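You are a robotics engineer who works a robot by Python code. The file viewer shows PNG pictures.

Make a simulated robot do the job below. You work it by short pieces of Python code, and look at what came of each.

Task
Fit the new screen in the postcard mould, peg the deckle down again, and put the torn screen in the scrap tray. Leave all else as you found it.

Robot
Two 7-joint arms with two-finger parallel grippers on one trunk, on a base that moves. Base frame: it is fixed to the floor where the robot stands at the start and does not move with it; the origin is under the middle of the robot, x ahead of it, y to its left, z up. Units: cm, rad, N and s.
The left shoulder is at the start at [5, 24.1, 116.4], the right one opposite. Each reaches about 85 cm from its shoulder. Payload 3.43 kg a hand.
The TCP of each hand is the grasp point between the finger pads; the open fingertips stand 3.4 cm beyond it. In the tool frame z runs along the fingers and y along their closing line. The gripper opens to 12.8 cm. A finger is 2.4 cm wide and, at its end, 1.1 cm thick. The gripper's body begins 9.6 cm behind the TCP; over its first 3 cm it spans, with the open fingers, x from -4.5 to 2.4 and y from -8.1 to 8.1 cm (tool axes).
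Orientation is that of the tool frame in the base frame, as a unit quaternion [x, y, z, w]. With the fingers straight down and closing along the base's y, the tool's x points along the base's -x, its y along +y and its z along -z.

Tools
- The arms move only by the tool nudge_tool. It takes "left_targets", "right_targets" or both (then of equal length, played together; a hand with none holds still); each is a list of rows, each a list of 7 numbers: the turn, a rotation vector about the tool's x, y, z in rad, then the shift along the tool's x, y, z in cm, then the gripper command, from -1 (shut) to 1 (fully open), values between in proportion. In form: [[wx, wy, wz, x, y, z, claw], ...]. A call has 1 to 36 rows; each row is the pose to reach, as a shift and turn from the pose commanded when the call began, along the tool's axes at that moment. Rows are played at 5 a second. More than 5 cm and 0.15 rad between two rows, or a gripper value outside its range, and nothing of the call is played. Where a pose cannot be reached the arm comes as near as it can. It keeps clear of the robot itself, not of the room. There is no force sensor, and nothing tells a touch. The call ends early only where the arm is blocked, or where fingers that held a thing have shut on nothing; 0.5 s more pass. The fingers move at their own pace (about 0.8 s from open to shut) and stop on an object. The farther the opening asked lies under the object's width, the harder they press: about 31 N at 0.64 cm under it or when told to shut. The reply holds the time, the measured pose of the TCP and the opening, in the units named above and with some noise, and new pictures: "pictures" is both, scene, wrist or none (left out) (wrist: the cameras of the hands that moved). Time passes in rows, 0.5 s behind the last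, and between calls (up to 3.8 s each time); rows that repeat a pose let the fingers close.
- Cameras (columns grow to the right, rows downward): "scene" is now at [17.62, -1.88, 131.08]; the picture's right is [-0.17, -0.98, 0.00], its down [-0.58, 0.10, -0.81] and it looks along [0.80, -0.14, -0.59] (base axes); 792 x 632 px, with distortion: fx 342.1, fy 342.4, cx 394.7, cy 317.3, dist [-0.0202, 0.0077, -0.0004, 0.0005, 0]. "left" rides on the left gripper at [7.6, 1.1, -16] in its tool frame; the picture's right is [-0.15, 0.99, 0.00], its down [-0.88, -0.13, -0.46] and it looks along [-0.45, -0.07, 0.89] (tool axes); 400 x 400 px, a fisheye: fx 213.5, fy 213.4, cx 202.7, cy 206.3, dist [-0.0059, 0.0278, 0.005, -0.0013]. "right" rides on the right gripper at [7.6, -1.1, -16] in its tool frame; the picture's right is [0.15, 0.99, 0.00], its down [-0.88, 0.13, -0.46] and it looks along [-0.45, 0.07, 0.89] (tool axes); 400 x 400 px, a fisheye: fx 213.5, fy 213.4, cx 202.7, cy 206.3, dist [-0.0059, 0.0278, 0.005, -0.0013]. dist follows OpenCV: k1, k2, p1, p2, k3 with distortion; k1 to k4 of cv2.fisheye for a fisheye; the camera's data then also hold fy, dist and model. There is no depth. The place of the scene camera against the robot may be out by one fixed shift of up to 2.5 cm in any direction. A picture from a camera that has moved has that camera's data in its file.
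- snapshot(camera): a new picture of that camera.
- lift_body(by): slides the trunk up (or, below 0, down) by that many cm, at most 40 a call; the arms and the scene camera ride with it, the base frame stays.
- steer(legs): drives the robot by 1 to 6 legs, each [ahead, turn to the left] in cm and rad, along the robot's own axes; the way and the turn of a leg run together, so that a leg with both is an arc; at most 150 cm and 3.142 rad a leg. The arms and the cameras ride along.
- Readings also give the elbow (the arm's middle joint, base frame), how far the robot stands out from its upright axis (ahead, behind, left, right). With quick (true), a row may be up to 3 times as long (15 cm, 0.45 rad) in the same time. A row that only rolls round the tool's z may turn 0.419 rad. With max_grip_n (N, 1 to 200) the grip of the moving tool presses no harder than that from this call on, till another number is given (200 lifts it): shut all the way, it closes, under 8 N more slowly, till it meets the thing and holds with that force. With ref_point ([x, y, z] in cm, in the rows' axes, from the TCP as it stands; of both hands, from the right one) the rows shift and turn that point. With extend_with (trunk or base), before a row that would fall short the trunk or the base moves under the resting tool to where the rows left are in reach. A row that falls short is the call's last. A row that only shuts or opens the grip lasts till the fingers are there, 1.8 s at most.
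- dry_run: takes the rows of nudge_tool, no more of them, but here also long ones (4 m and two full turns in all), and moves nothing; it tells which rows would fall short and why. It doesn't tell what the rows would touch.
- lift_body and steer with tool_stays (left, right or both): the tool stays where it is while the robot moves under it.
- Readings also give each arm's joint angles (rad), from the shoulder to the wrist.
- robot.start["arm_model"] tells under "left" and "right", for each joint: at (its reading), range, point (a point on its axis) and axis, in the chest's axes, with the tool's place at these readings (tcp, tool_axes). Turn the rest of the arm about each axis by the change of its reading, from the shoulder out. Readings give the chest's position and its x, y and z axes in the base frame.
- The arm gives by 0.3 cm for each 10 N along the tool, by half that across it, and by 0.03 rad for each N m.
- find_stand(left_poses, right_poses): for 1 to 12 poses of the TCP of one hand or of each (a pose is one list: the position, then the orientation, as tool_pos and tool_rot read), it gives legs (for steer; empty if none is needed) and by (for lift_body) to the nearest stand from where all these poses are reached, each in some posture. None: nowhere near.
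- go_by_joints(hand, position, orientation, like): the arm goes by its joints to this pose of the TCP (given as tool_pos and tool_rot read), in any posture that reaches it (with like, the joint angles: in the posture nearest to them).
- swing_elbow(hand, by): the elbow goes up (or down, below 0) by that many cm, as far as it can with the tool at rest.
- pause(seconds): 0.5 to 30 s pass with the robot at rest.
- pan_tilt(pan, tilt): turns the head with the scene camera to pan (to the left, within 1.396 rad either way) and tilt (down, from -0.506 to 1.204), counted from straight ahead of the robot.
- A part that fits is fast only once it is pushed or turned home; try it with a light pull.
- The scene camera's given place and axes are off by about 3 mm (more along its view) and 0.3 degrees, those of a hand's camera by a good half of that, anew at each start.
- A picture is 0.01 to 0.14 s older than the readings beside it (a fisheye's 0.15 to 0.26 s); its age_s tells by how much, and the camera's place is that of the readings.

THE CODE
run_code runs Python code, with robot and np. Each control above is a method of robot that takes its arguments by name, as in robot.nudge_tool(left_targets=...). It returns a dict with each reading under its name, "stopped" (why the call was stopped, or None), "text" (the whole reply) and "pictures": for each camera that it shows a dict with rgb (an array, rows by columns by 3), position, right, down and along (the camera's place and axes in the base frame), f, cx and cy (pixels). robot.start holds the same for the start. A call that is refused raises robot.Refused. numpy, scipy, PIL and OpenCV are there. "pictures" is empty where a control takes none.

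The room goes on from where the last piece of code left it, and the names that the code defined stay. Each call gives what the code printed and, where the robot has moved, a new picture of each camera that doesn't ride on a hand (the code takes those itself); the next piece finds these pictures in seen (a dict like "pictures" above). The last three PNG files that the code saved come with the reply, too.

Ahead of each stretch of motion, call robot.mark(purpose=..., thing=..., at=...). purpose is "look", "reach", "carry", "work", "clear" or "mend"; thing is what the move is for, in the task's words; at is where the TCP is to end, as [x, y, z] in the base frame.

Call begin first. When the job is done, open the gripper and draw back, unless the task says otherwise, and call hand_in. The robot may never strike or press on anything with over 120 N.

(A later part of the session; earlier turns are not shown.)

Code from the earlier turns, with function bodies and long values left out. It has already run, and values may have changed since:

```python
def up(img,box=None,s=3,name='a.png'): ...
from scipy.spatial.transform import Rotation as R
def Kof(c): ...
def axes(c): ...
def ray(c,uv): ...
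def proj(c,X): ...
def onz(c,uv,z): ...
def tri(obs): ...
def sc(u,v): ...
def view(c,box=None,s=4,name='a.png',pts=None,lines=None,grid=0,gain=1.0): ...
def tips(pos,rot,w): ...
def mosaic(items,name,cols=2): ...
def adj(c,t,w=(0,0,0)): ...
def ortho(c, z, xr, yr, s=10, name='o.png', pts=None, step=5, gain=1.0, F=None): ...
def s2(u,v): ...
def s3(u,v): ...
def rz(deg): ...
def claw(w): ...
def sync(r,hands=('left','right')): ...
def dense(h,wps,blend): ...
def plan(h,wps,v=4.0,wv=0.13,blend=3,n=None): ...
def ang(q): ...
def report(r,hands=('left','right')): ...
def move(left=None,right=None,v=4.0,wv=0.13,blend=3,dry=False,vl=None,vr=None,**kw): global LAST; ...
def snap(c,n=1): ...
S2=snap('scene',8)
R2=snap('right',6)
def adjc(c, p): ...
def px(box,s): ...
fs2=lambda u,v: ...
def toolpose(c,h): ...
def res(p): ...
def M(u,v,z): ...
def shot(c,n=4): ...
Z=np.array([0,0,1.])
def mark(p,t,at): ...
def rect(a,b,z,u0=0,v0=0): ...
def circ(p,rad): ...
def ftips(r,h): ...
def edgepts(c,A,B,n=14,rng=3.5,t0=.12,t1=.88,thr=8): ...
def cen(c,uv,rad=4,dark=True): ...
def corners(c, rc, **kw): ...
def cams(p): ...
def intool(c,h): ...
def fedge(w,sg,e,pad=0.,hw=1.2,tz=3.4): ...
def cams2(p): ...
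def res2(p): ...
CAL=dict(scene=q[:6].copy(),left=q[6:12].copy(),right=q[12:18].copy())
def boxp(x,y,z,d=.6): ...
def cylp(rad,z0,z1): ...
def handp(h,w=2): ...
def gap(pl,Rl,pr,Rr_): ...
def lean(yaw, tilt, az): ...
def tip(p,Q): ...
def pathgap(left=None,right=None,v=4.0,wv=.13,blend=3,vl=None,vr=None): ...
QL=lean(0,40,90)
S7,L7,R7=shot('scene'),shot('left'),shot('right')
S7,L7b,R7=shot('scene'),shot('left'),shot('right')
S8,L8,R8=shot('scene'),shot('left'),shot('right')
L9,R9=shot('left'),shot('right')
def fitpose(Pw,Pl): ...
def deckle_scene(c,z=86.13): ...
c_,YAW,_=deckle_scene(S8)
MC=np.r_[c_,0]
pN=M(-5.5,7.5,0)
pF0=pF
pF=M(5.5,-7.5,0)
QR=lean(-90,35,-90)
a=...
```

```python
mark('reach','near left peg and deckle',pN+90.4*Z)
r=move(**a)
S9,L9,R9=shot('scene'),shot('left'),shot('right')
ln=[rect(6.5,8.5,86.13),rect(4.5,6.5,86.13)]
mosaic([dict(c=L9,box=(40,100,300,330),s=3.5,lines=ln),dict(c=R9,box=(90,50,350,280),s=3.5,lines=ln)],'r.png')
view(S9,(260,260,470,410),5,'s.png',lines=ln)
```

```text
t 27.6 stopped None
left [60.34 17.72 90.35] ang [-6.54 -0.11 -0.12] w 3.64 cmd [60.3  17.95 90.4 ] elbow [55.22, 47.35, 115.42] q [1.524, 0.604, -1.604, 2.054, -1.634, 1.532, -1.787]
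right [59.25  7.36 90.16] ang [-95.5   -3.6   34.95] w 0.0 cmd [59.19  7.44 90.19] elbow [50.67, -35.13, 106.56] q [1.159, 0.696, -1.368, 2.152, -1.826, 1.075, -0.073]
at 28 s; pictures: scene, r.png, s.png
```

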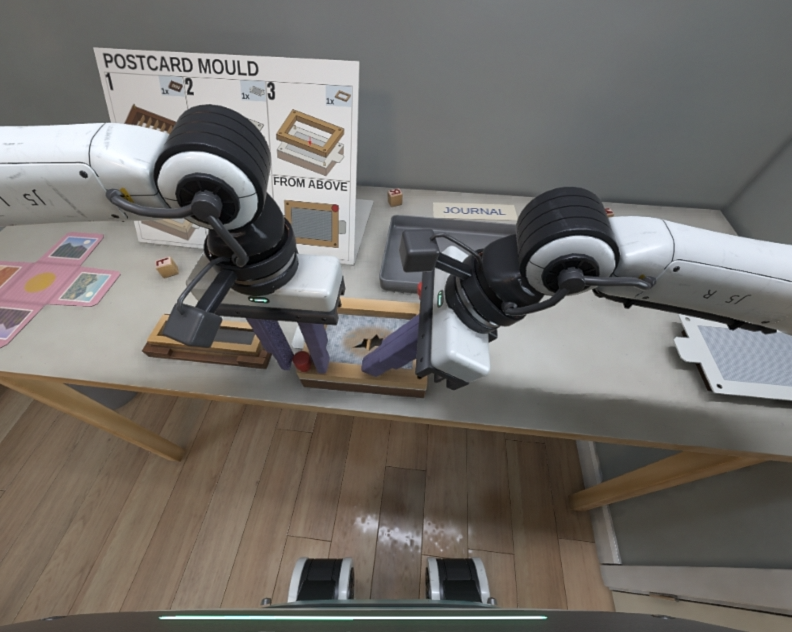

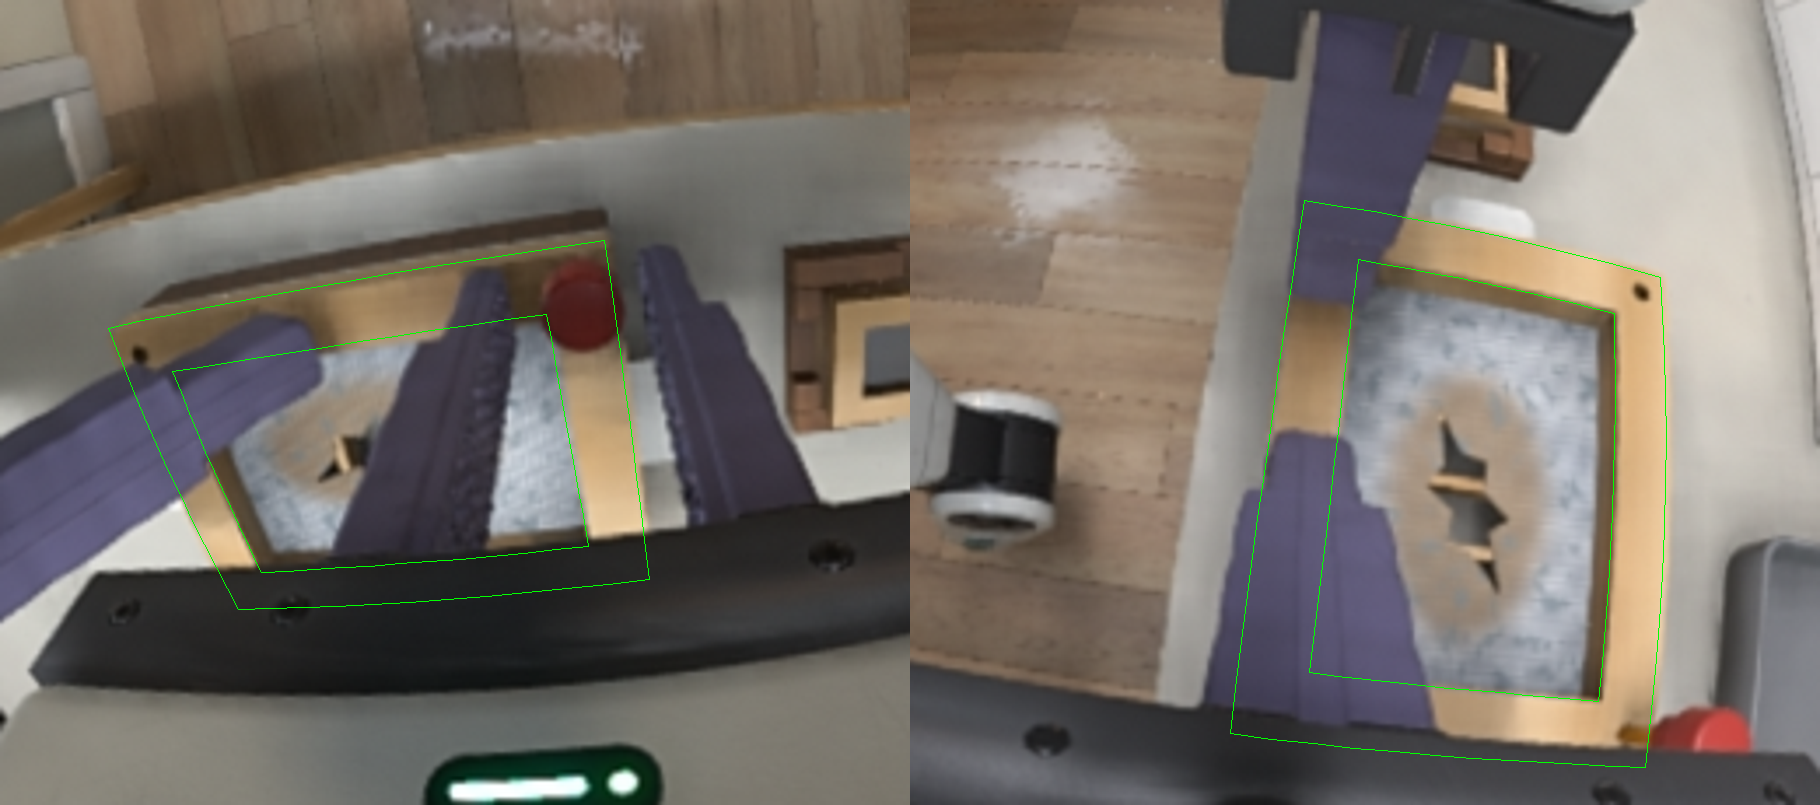

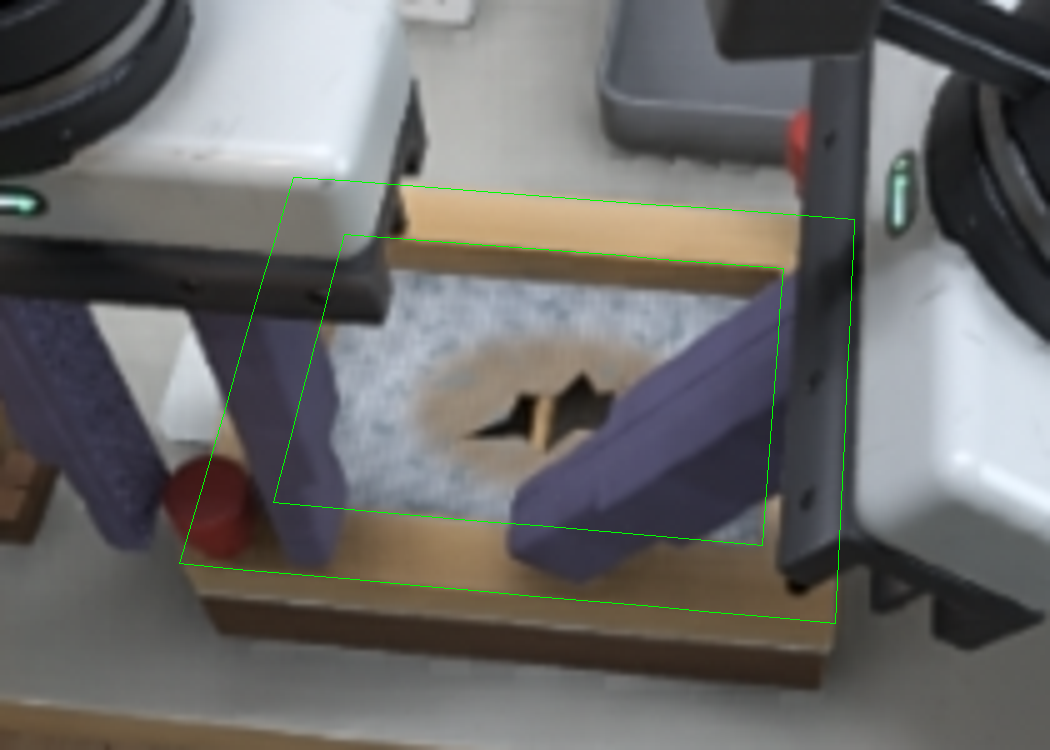

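```python
mark('work','near left peg',pN+92.65*Z)
r=move(left=[(pN+90.4*Z+[0,.22,0],None,0)],right=[(tip(M(-5.35,-1,86.35),QR),QR,0)],v=.35)
r=move(left=[(pN+92.65*Z+[0,.22,0],None,0)],v=.5); report(r)
S10,L10,R10=shot('scene'),shot('left'),shot('right')
mosaic([dict(c=L10,box=(40,100,300,330),s=3.5,lines=ln),dict(c=R10,box=(90,50,350,280),s=3.5,lines=ln)],'r.png')
view(S10,(260,260,470,410),5,'s.png',lines=ln)
```

```text
t 28.8 stopped None
left [60.3  17.79 90.33] ang [-6.54 -0.22 -0.13] w 2.01 cmd [60.3  18.05 90.4 ] elbow [55.25, 47.5, 114.88] q [1.524, 0.607, -1.604, 2.058, -1.637, 1.532, -1.789]
right [59.26  7.33 89.7 ] ang [-95.52  -3.8   35.28] w 0.0 cmd [59.24  7.43 89.14] elbow [50.29, -34.77, 106.58] q [1.147, 0.698, -1.372, 2.149, -1.838, 1.061, -0.082]
t 30.5 stopped None
left [60.47 17.94 92.78] ang [-6.54 -0.22 -0.13] w 2.01 cmd [60.3  18.05 92.65] elbow [55.33, 47.56, 116.37] q [1.564, 0.611, -1.564, 2.058, -1.576, 1.573, -1.794]
t 30.5 stopped None
left [60.47 17.94 92.78] ang [-6.54 -0.22 -0.13] w 2.01 cmd [60.3  18.05 92.65] elbow [55.33, 47.56, 116.37] q [1.564, 0.611, -1.564, 2.058, -1.576, 1.573, -1.794]
right [59.21  7.41 89.84] ang [-95.28  -3.73  35.47] w 0.0 cmd [59.24  7.43 89.14] elbow [50.29, -34.77, 106.58] q [1.145, 0.698, -1.372, 2.147, -1.838, 1.056, -0.084]
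at 30 s; pictures: scene, r.png, s.png
```

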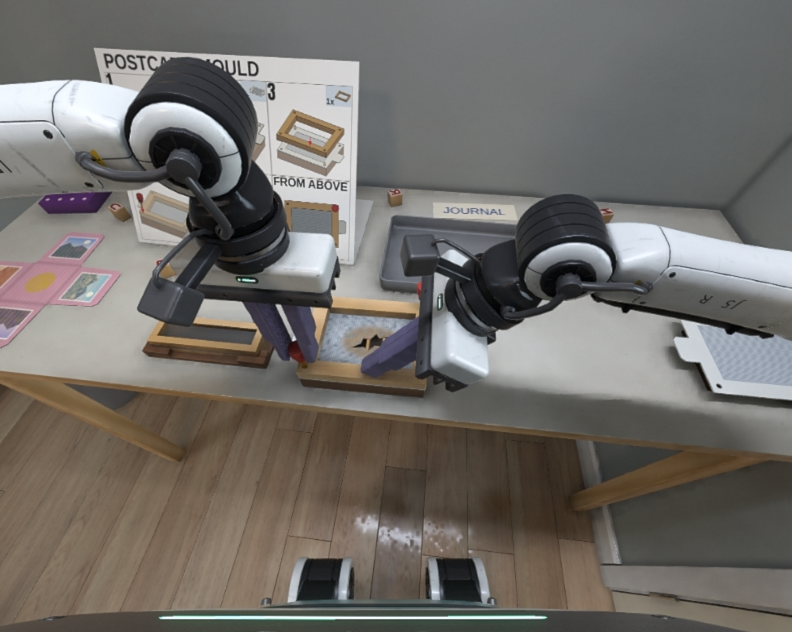

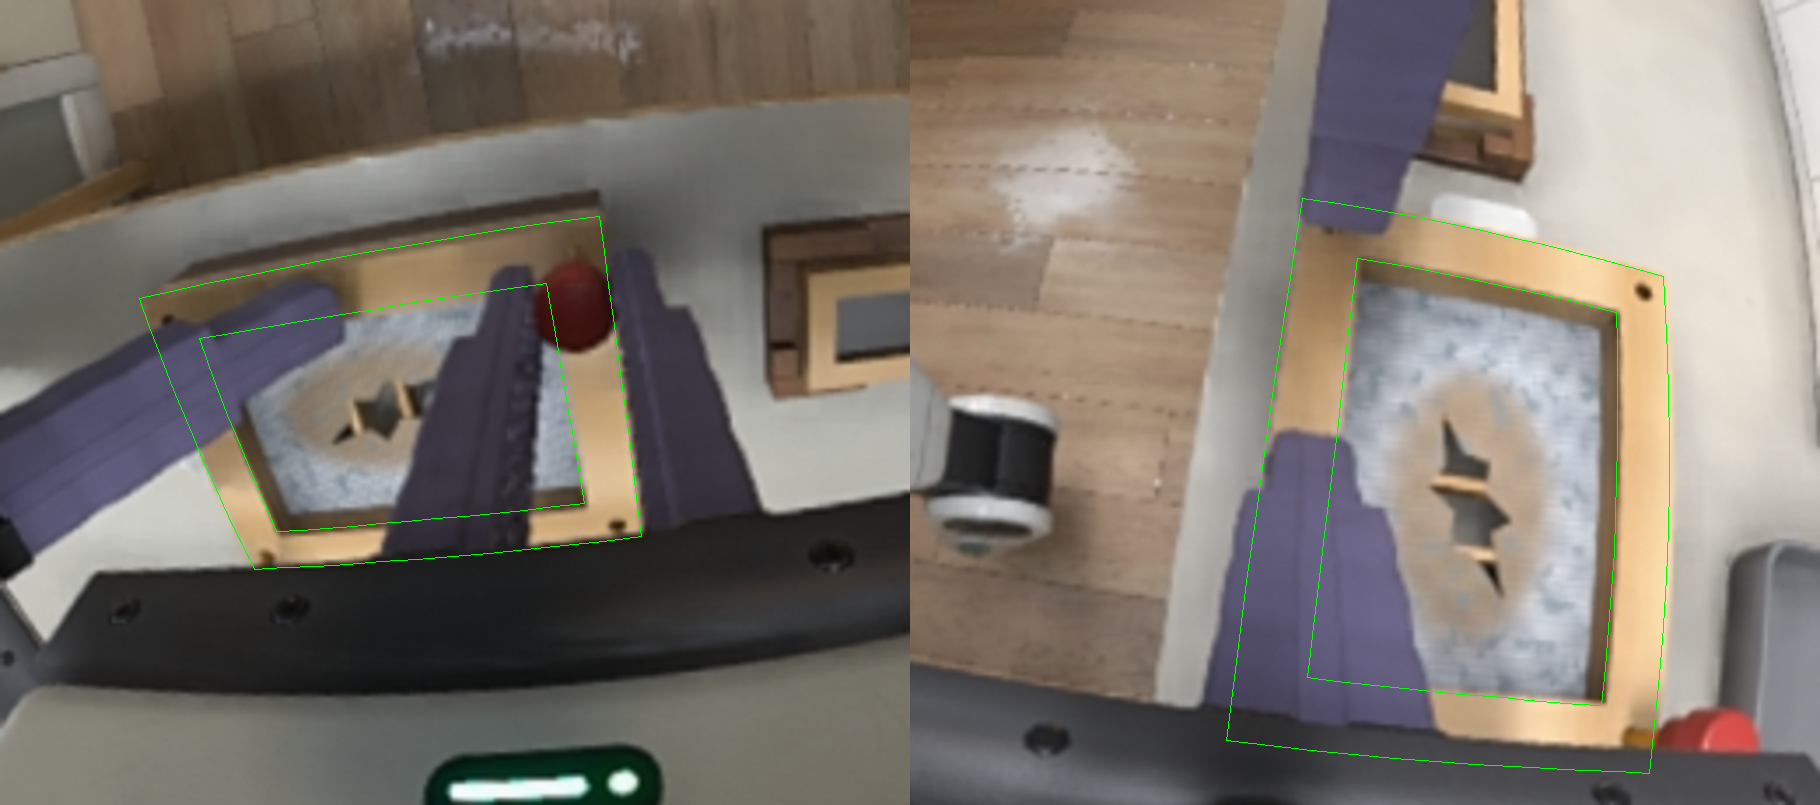

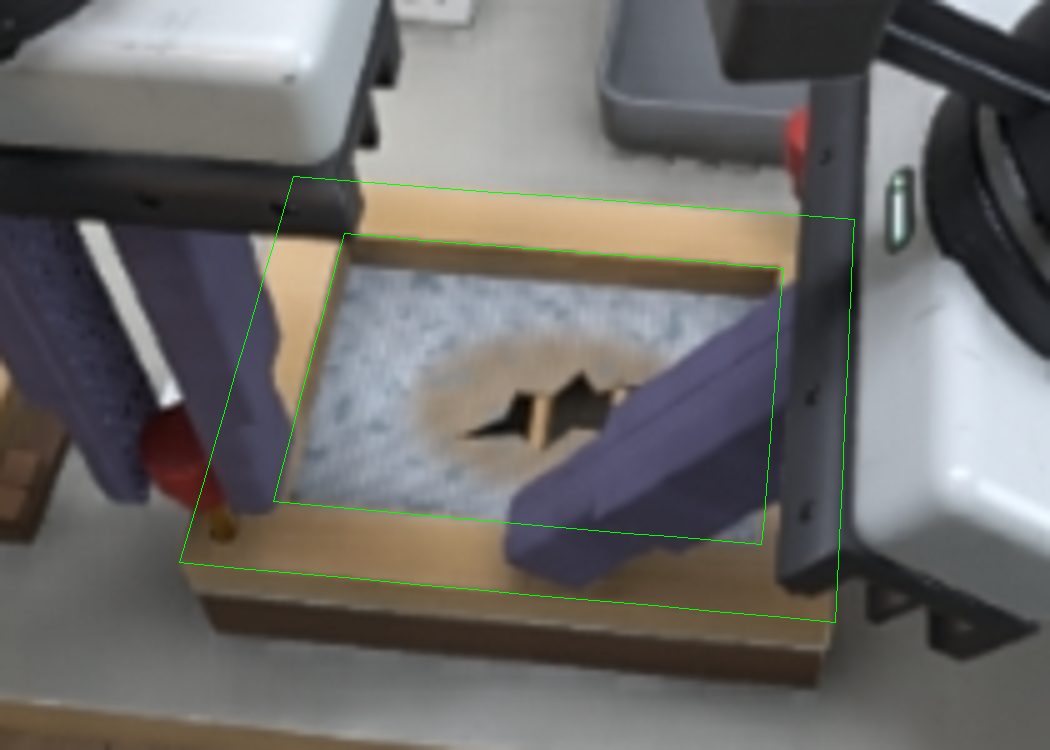

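```python
mark('clear','near left peg',pN+92.5*Z)
r=move(left=[(pN+92.45*Z+[0,.2,0],None,4.4)])
OL=np.array([-.05,.18,0])
a=dict(left=[(pN+96*Z+OL,None,4.6),(M(0,7.5,96)+OL,None,4.6),(M(0,7.5,91.5)+OL,None,4.2)],
       right=[(tip(M(-5.4,-1.5,89),QR),QR,0),(M(-1,-16,94),rz(YAW-90),6.4)],vl=[2,3,2],vr=[2.5,4],blend=1.2)
pathgap(**a)
mark('reach','deckle',M(0,7.5,91.5))
r=move(**a)
S11,L11,R11=shot('scene'),shot('left'),shot('right')
mosaic([dict(c=L11,box=(40,50,300,280),s=3.5,lines=ln),dict(c=R11,box=(90,0,350,230),s=3.5,lines=ln)],'r.png')
view(S11,(260,260,470,410),5,'s.png',lines=ln)
```

```text
t 31.2 stopped None
left [60.32 17.8  92.45] ang [-6.54 -0.22 -0.13] w 4.43 cmd [60.3  18.03 92.45] elbow [55.19, 47.51, 116.27] q [1.557, 0.609, -1.571, 2.061, -1.587, 1.566, -1.789]
gaps [4.4 4.8 5.2 5.4 6.  6.8 7. ]
left lowest [90.  91.8 92.6 92.5 90.8 89.  88.1]
right lowest [86.8 88.5 88.8 89.3 89.8 90.3 90.6]
t 33.2 stopped None
left [65.69 17.12 91.61] ang [-6.54  0.12 -0.11] w 4.14 cmd [65.71 17.37 91.5 ] elbow [56.24, 45.57, 115.96] q [1.553, 0.541, -1.59, 1.836, -1.588, 1.546, -1.946]
right [62.07 -6.2  94.05] ang [-96.73   0.15   0.17] w 6.41 cmd [62.05 -6.03 94.  ] elbow [52.71, -34.56, 114.39] q [1.487, 0.675, -1.431, 2.014, -1.59, 1.676, -0.134]
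at 33 s; pictures: scene, r.png, s.png
```

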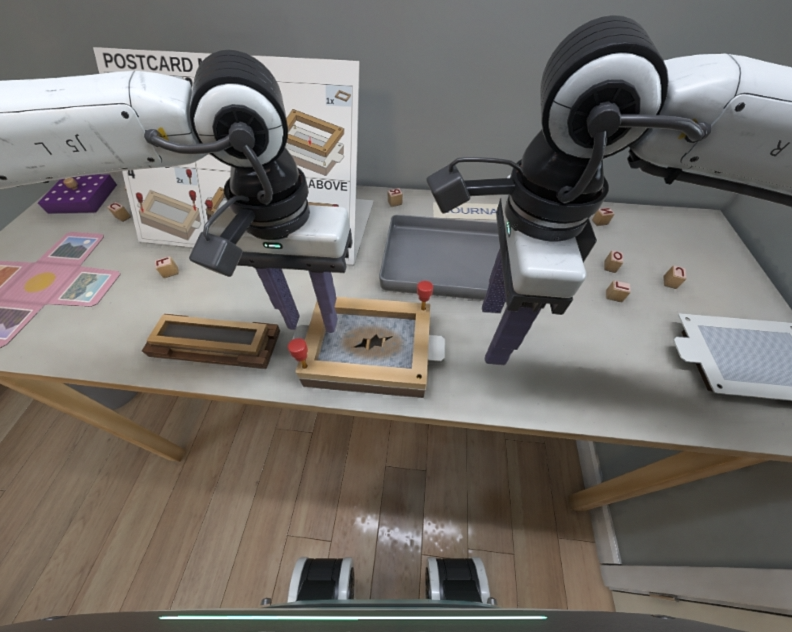

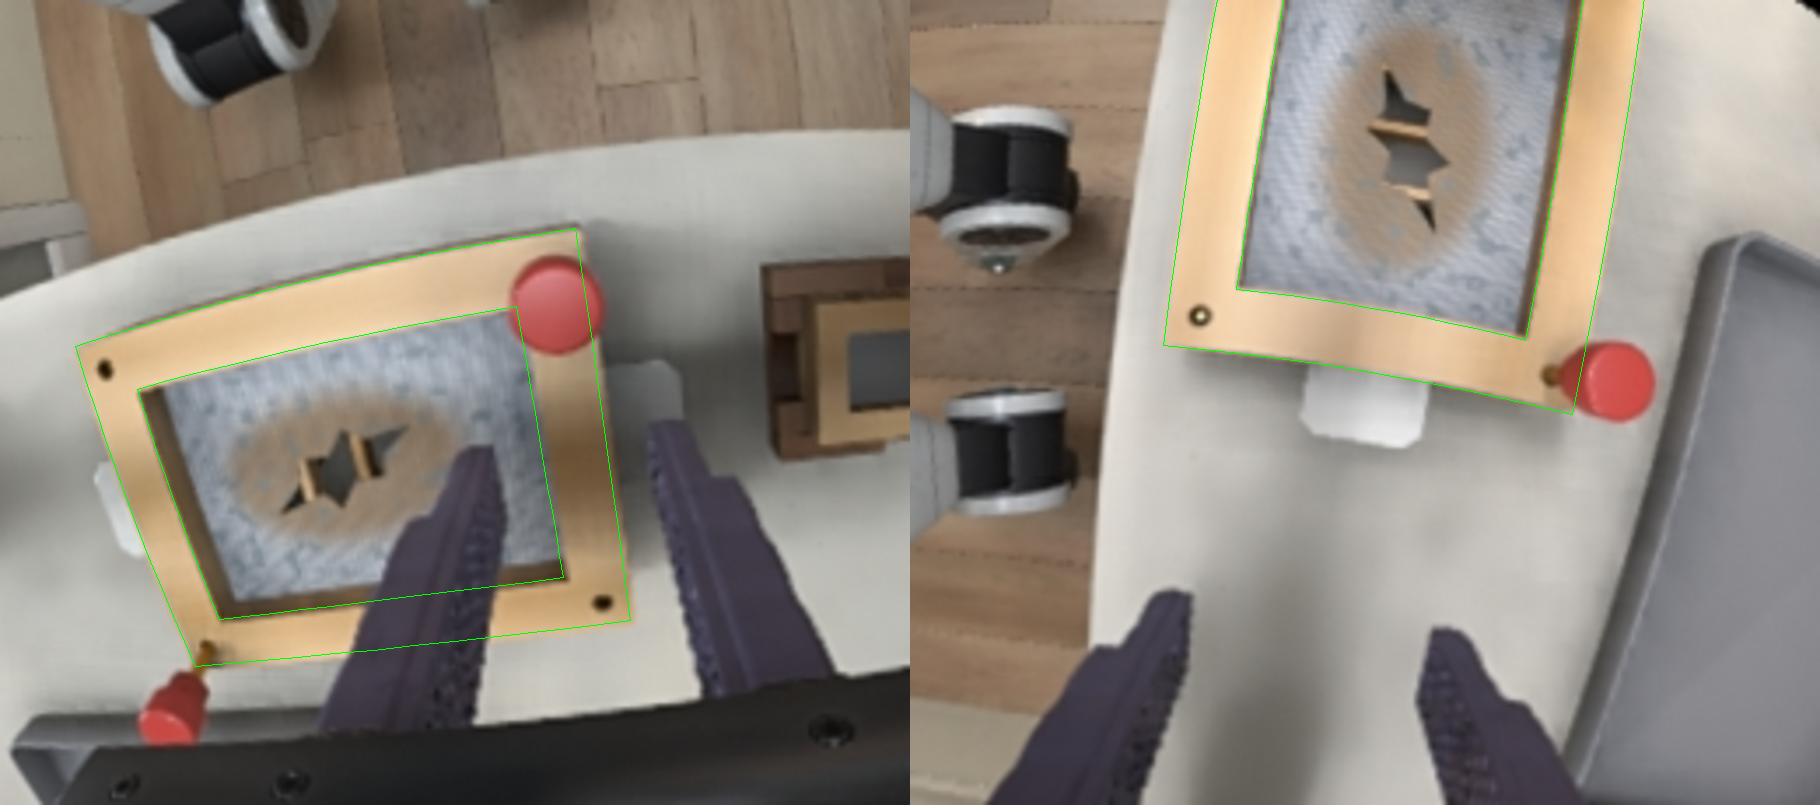

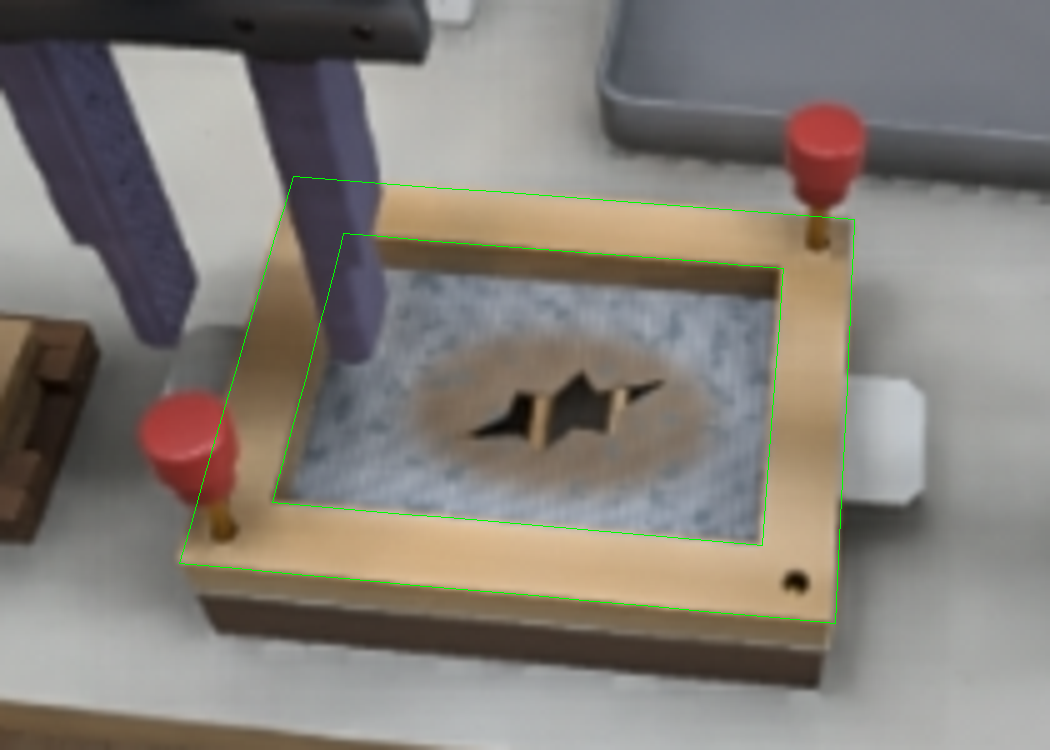

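```python
f1=px((260,260),5);f2=lambda u,v:px((90,0),3.5)(u-910,v);f3=px((40,50),3.5)
def toM(p): return R.from_euler('z',-YAW,degrees=True).apply(np.array(p)-MC)
for a_,b_ in [((905,379),(1422,436)),((925,400),(1408,447)),((925,487),(1311,432)),((903,506),(1301,415))]:
    x,e=tri([(S11,f1(*a_)),(R11,f2(*b_))]);print('tab',toM(x),e)
for a_,b_,c_ in [((583,370),(1450,161),(342,508)),((466,437),(1385,62),(410,424)),((668,380),(1436,235),(279,516))]:
    x,e=tri([(S11,f1(*a_)),(R11,f2(*b_)),(L11,f3(*c_))]);print('tear',toM(x),e)
print(deckle_scene(S11),deckle_scene(L11))
x,e=tri([(c,cen(c,proj(c,M(-5.5,-7.5,86.13)),4.5)) for c in (S11,L11,R11)]);print(toM(x),e)
```

```text
tab [  2.08 -10.28  84.5 ] [array([0.2, 0. ]), array([ 0.1, -0.3])]
tab [  1.75 -10.85  83.98] [array([-0.3, -0. ]), array([-0.1,  0.3])]
tab [ -1.6  -10.8   84.81] [array([-0.2, -0. ]), array([-0.1,  0.3])]
tab [ -2.01 -10.28  84.37] [array([-0., -0.]), array([-0.,  0.])]
tear [ 1.42 -0.9  84.66] [array([-0.4, -0.3]), array([0.1, 0.4]), array([-0.2, -0.4])]
tear [-1.12  2.16 84.6 ] [array([-0.8, -0.2]), array([0.3, 0.6]), array([-0.5, -0.2])]
tear [ 1.4  -3.45 84.51] [array([ 0.1, -0.1]), array([ 0.3, -0.1]), array([-0.1, -0.4])]
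(array([65.07, 10.07]), np.float64(-6.06564445368649), np.float64(1.0315693642260817)) (array([65.01,  9.79]), np.float64(-6.479379387871455), np.float64(1.0121503372488558))
[-5.49 -7.46 86.23] [array([ 0.1, -0.2]), array([-0. , -0.3]), array([ 0.1, -0.1])]
at 33 s; pictures: none, as the robot has not moved
```

```python
gD=M(0,7.5,88.42)+OL+[.03,.05,0]
mark('reach','deckle',gD)
r=move(left=[(gD,None,3.6)],v=1.5)
r=move(left=[(None,None,0)]); rD=r
S12,L12,R12=shot('scene'),shot('left',8),shot('right')
mark('carry','deckle',gD+6*Z)
r=move(left=[(gD+2*Z,None,0),(gD+6*Z,None,0)],v=[.6,1.3])
S13,L13,R13=shot('scene'),shot('left',8),shot('right')
mosaic([dict(c=c,box=(30,50,290,280),s=3.5,lines=ln) for c in (L12,L13)],'r.png')
mosaic([dict(c=c,box=(260,250,470,410),s=4.2,lines=ln) for c in (S12,S13)],'s.png')
```

```text
t 34.9 stopped None
left [65.57 17.3  88.47] ang [-6.65 -0.11 -0.12] w 3.53 cmd [65.74 17.42 88.42] elbow [56.21, 45.88, 114.59] q [1.501, 0.543, -1.625, 1.838, -1.655, 1.497, -1.943]
t 35.7 stopped None
left [65.57 17.29 88.47] ang [-6.65 -0.11 -0.12] w 1.94 cmd [65.74 17.42 88.42] elbow [56.21, 45.88, 114.59] q [1.501, 0.543, -1.625, 1.836, -1.653, 1.497, -1.943]
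t 37.7 stopped None
left [65.78 17.1  94.46] ang [-6.54 -0.12  0.11] w 1.94 cmd [65.74 17.42 94.42] elbow [56.05, 45.86, 117.28] q [1.595, 0.539, -1.548, 1.84, -1.543, 1.6, -1.941]
at 38 s; pictures: scene, r.png, s.png
```

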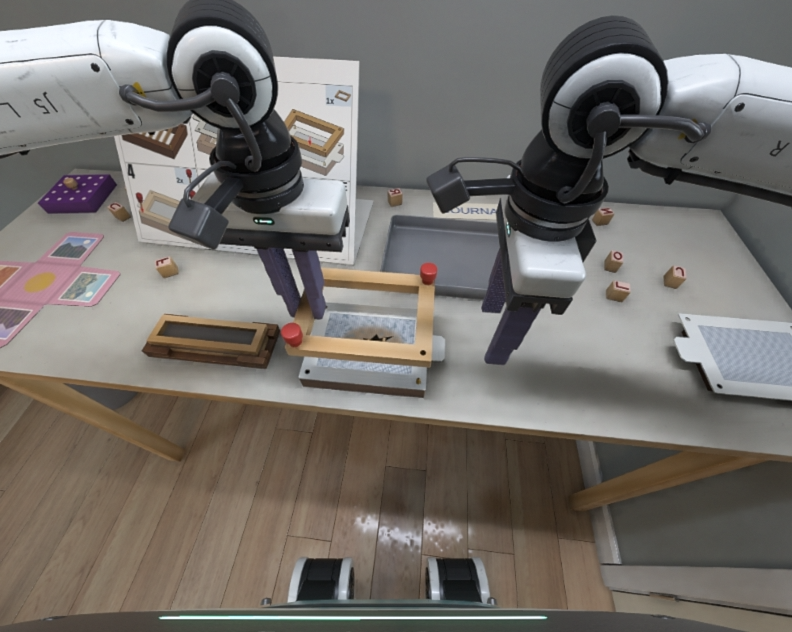

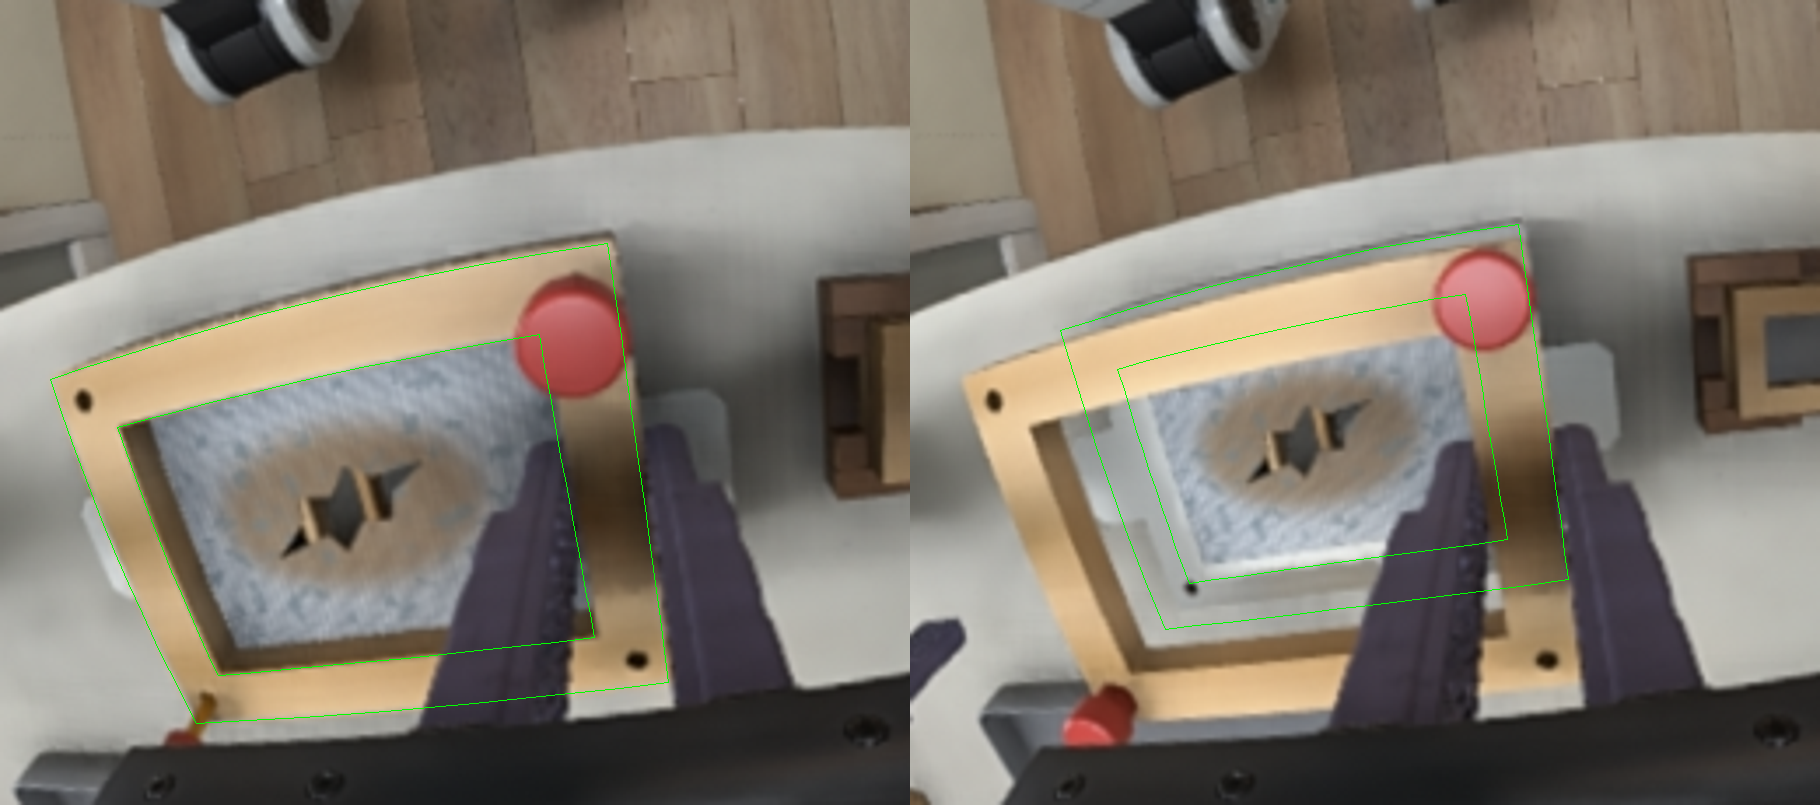

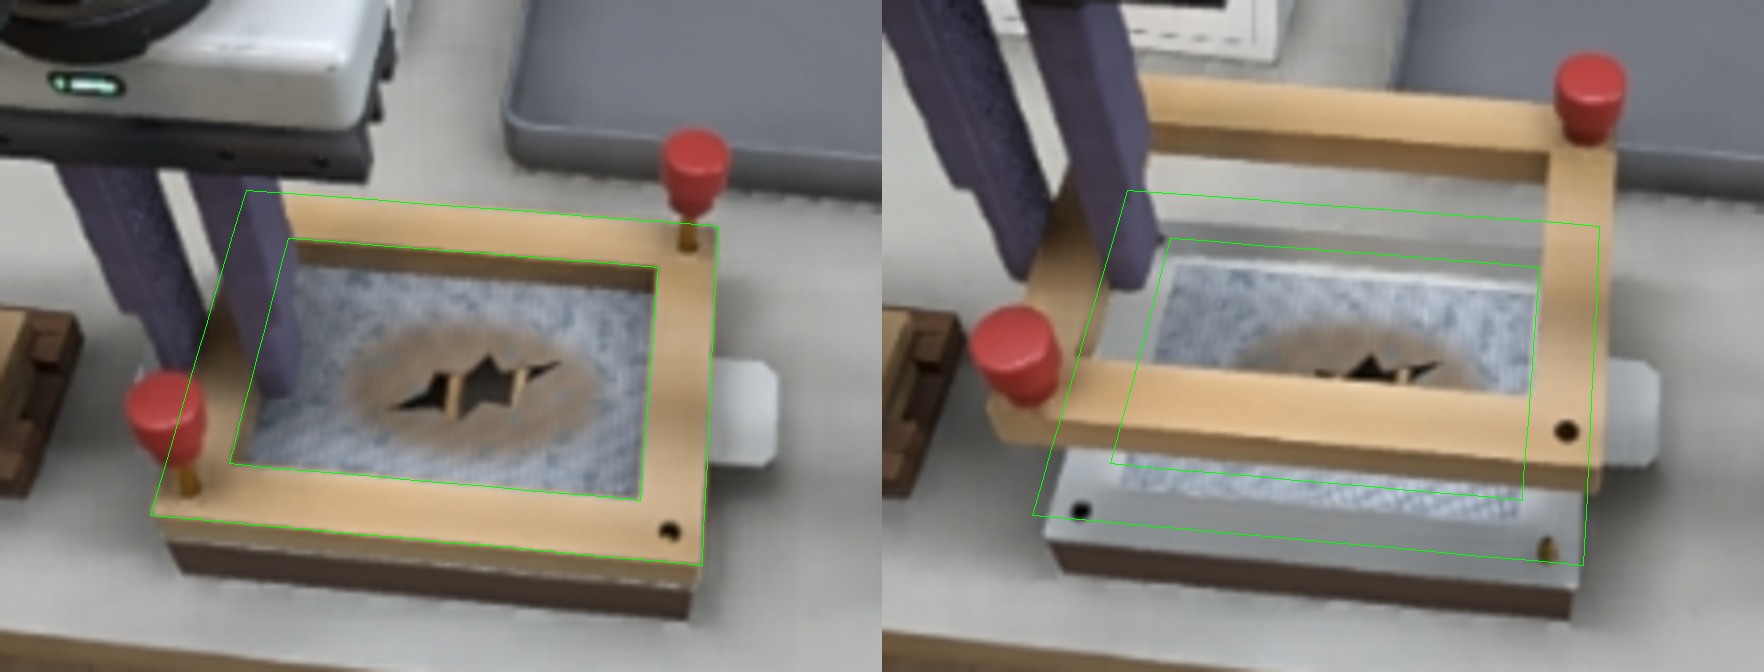

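```python
park=gD+6.5*Z+M(0,25,0)-MC
gT=M(0,-9.92,87.55)+[0,.1,0]
a=dict(left=[(park,None,0)],right=[(gT+[-.3,-1,5],None,6.2),(gT+2.3*Z,None,6.0)],vl=3.5,vr=2)
pathgap(**a)
mark('reach','torn screen',gT+2.3*Z)
r=move(**a)
S14,L14,R14=shot('scene'),shot('left'),shot('right',8)
ls=[rect(6.5,8.5,84.58)]
view(R14,(90,0,330,220),6,'r.png',lines=ls+tips(np.array(r['right_tool_pos'])-2.3*Z+.45*Z,r['right_tool_rot'],4.1),grid=20)
view(S14,(260,260,470,410),6,'s.png',lines=ls)
```

```text
gaps [ 7.   9.  11.  13.1 15.3 17.6 20.1 22.9 24.2]
left lowest [91.1 91.1 91.2 91.2 91.3 91.4 91.4 91.5 91.5]
right lowest [90.5 90.2 89.9 89.6 89.2 88.7 87.9 86.9 86.4]
t 40.0 stopped None
left [68.7  42.11 94.86] ang [-6.54 -0.12  0.11] w 1.94 cmd [68.63 42.25 94.92] elbow [43.81, 58.74, 116.81] q [1.592, 1.133, -1.531, 1.777, -1.552, 1.627, -2.595]
right [63.58 -0.03 89.83] ang [-96.81   0.15   0.17] w 6.1 cmd [63.75 -0.01 89.85] elbow [55.51, -29.05, 112.25] q [1.428, 0.469, -1.494, 1.862, -1.686, 1.616, -0.082]
at 40 s; pictures: scene, r.png, s.png
```

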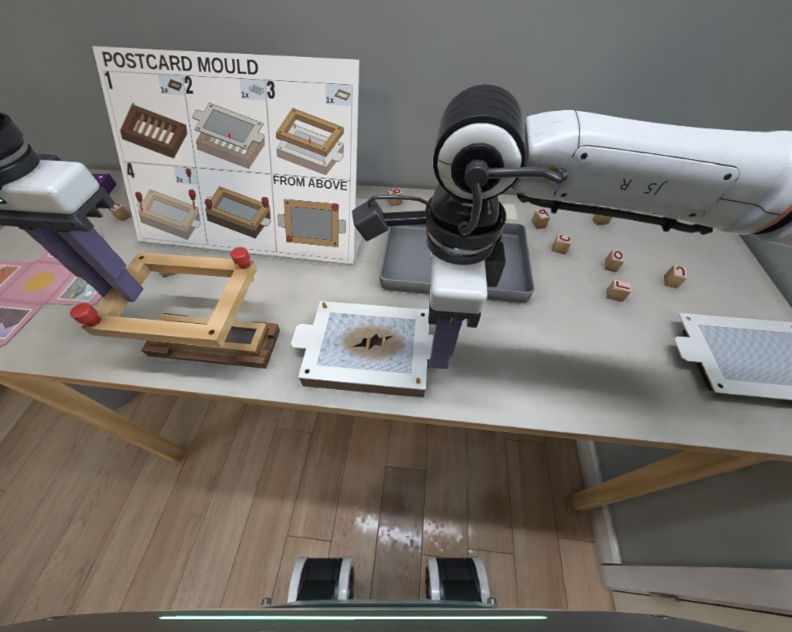

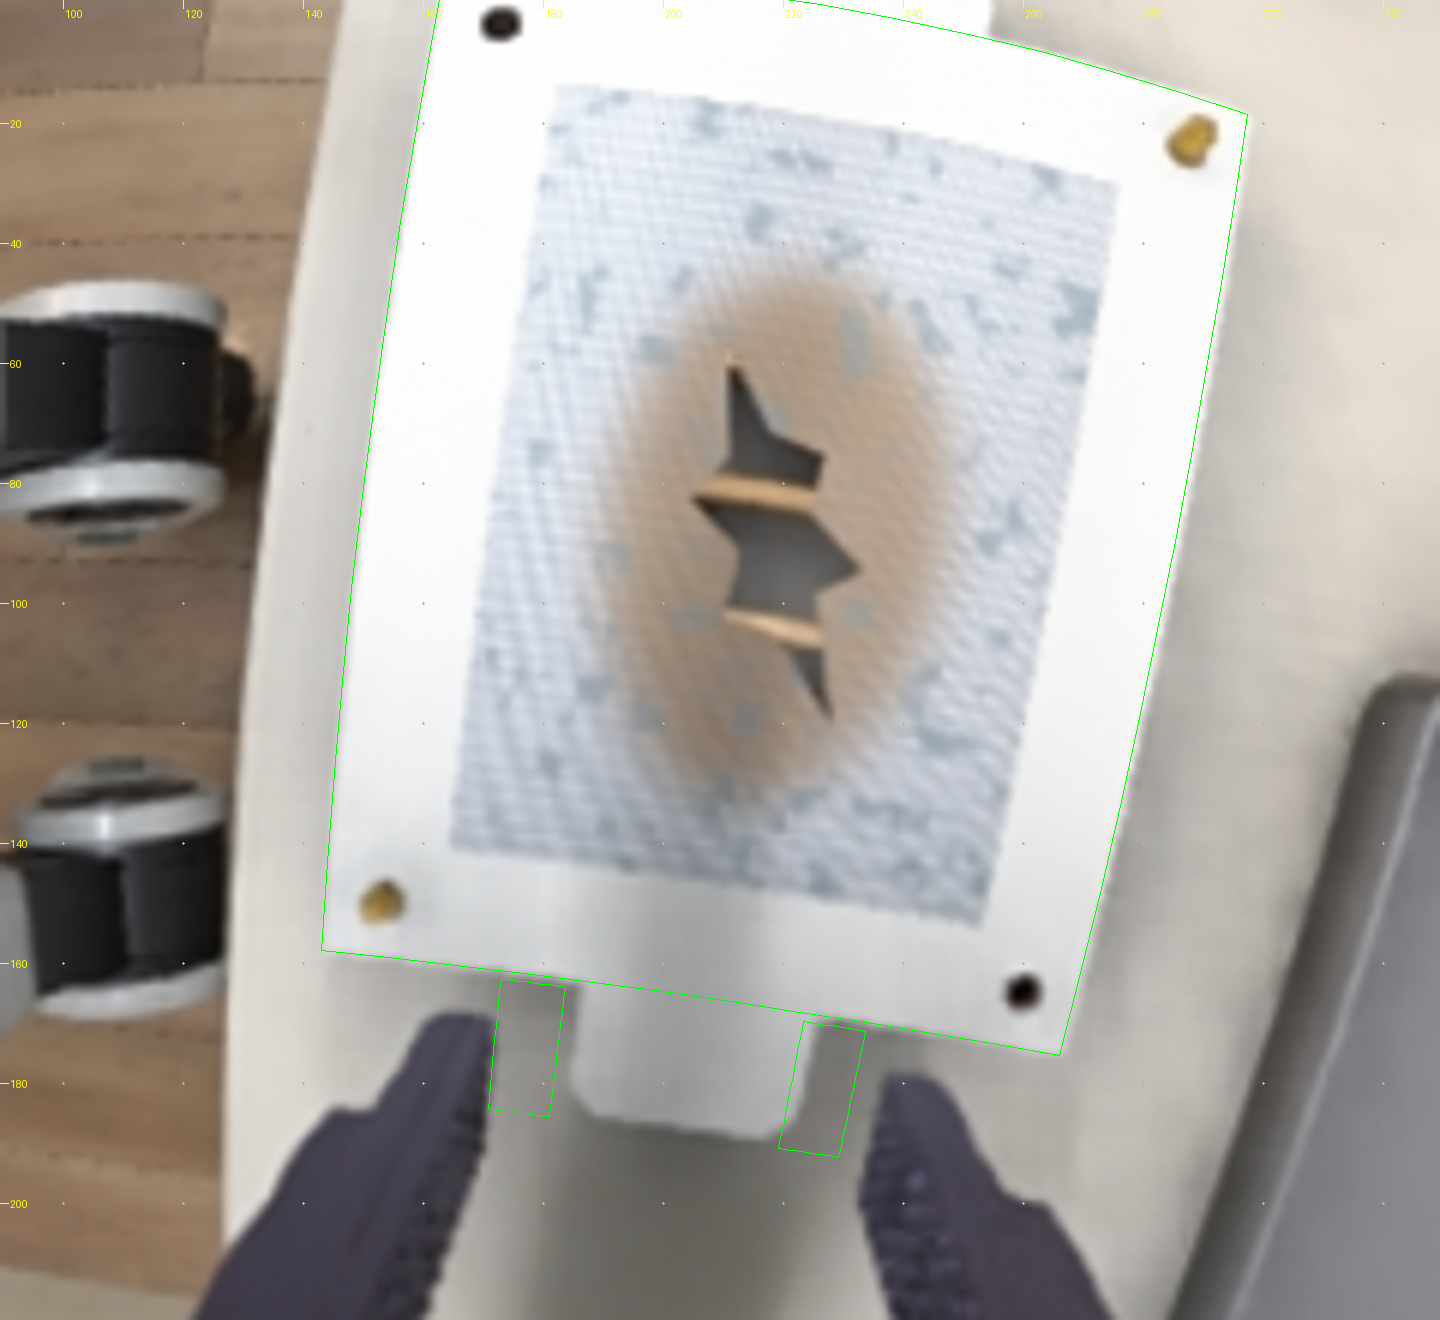

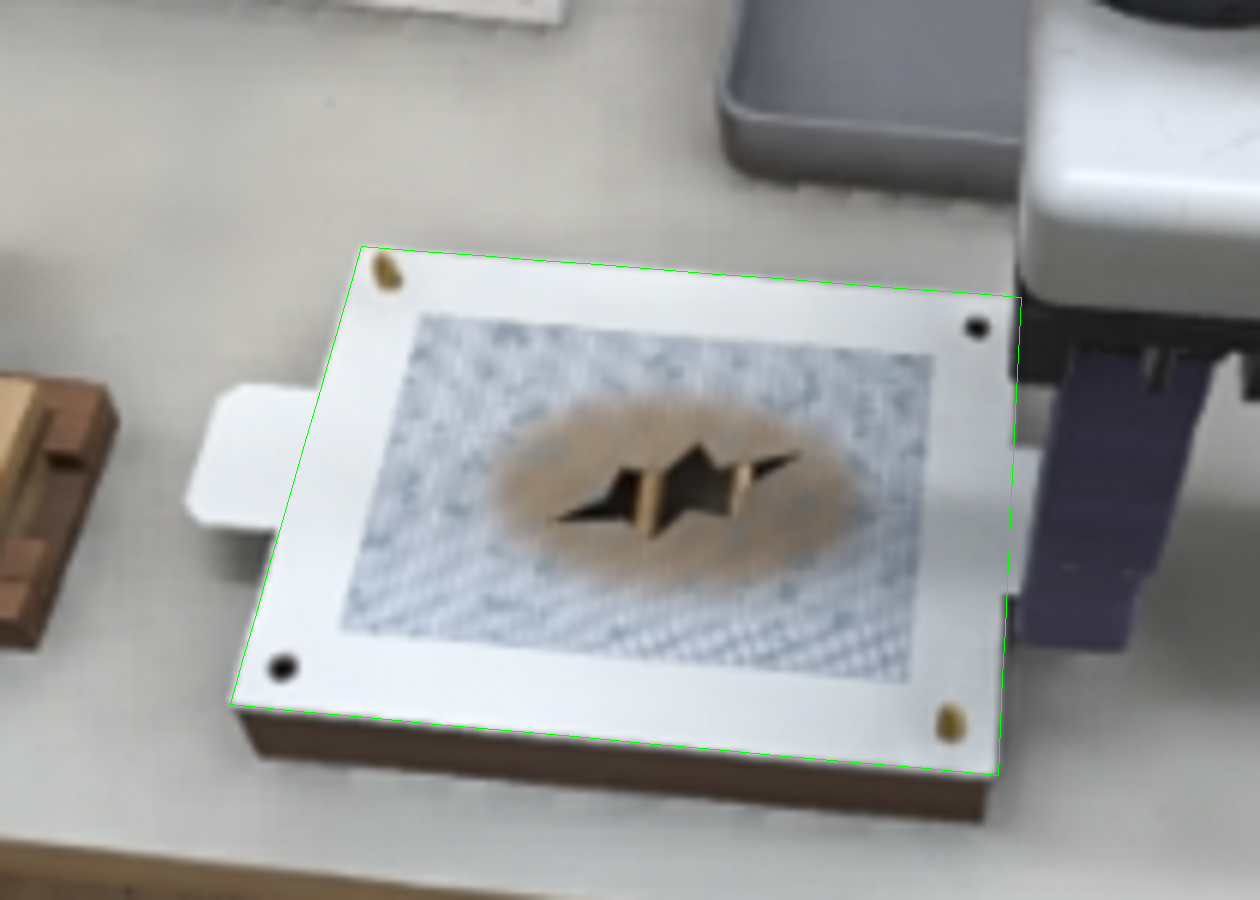

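```python
gT=gT+[.18,-.03,0]
mark('reach','torn screen',gT)
r=move(right=[(gT,None,5.4)],v=1.2)
r=move(right=[(None,None,0)]); rT=r
S15,R15=shot('scene'),shot('right',8)
mark('carry','torn screen',gT+4*Z)
r=move(right=[(gT+1.6*Z,None,0),(gT+4*Z,None,0)],v=[.55,1.2])
S16,L16,R16=shot('scene'),shot('left'),shot('right',8)
mosaic([dict(c=c,box=(100,0,340,230),s=3.6,lines=ls) for c in (R15,R16)],'r.png')
view(S16,(260,200,550,410),5,'s.png',lines=ls)
S2c=adjc(S2,CAL['scene']);R2c=adjc(R2,CAL['right'])
mosaic([dict(c=S2c,box=(370,205,545,315),s=5,grid=10),dict(c=R2c,box=(150,160,325,270),s=5,grid=10)],'m.png')
```

```text
t 41.0 stopped None
right [63.98 -0.27 87.57] ang [-96.81   0.15   0.17] w 5.4 cmd [63.93 -0.04 87.55] elbow [55.41, -28.91, 111.11] q [1.391, 0.468, -1.524, 1.84, -1.731, 1.58, -0.101]
t 42.2 stopped None
right [63.93 -0.27 87.56] ang [-96.73   0.15   0.17] w 3.89 cmd [63.93 -0.04 87.55] elbow [55.41, -28.91, 111.11] q [1.391, 0.468, -1.524, 1.841, -1.731, 1.58, -0.101]
t 44.0 stopped None
right [63.93 -0.09 91.68] ang [-96.73   0.24   0.1 ] w 3.89 cmd [63.93 -0.04 91.55] elbow [56.03, -29.25, 113.48] q [1.456, 0.464, -1.47, 1.852, -1.653, 1.648, -0.091]
at 44 s; pictures: scene, r.png, s.png, m.png
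```

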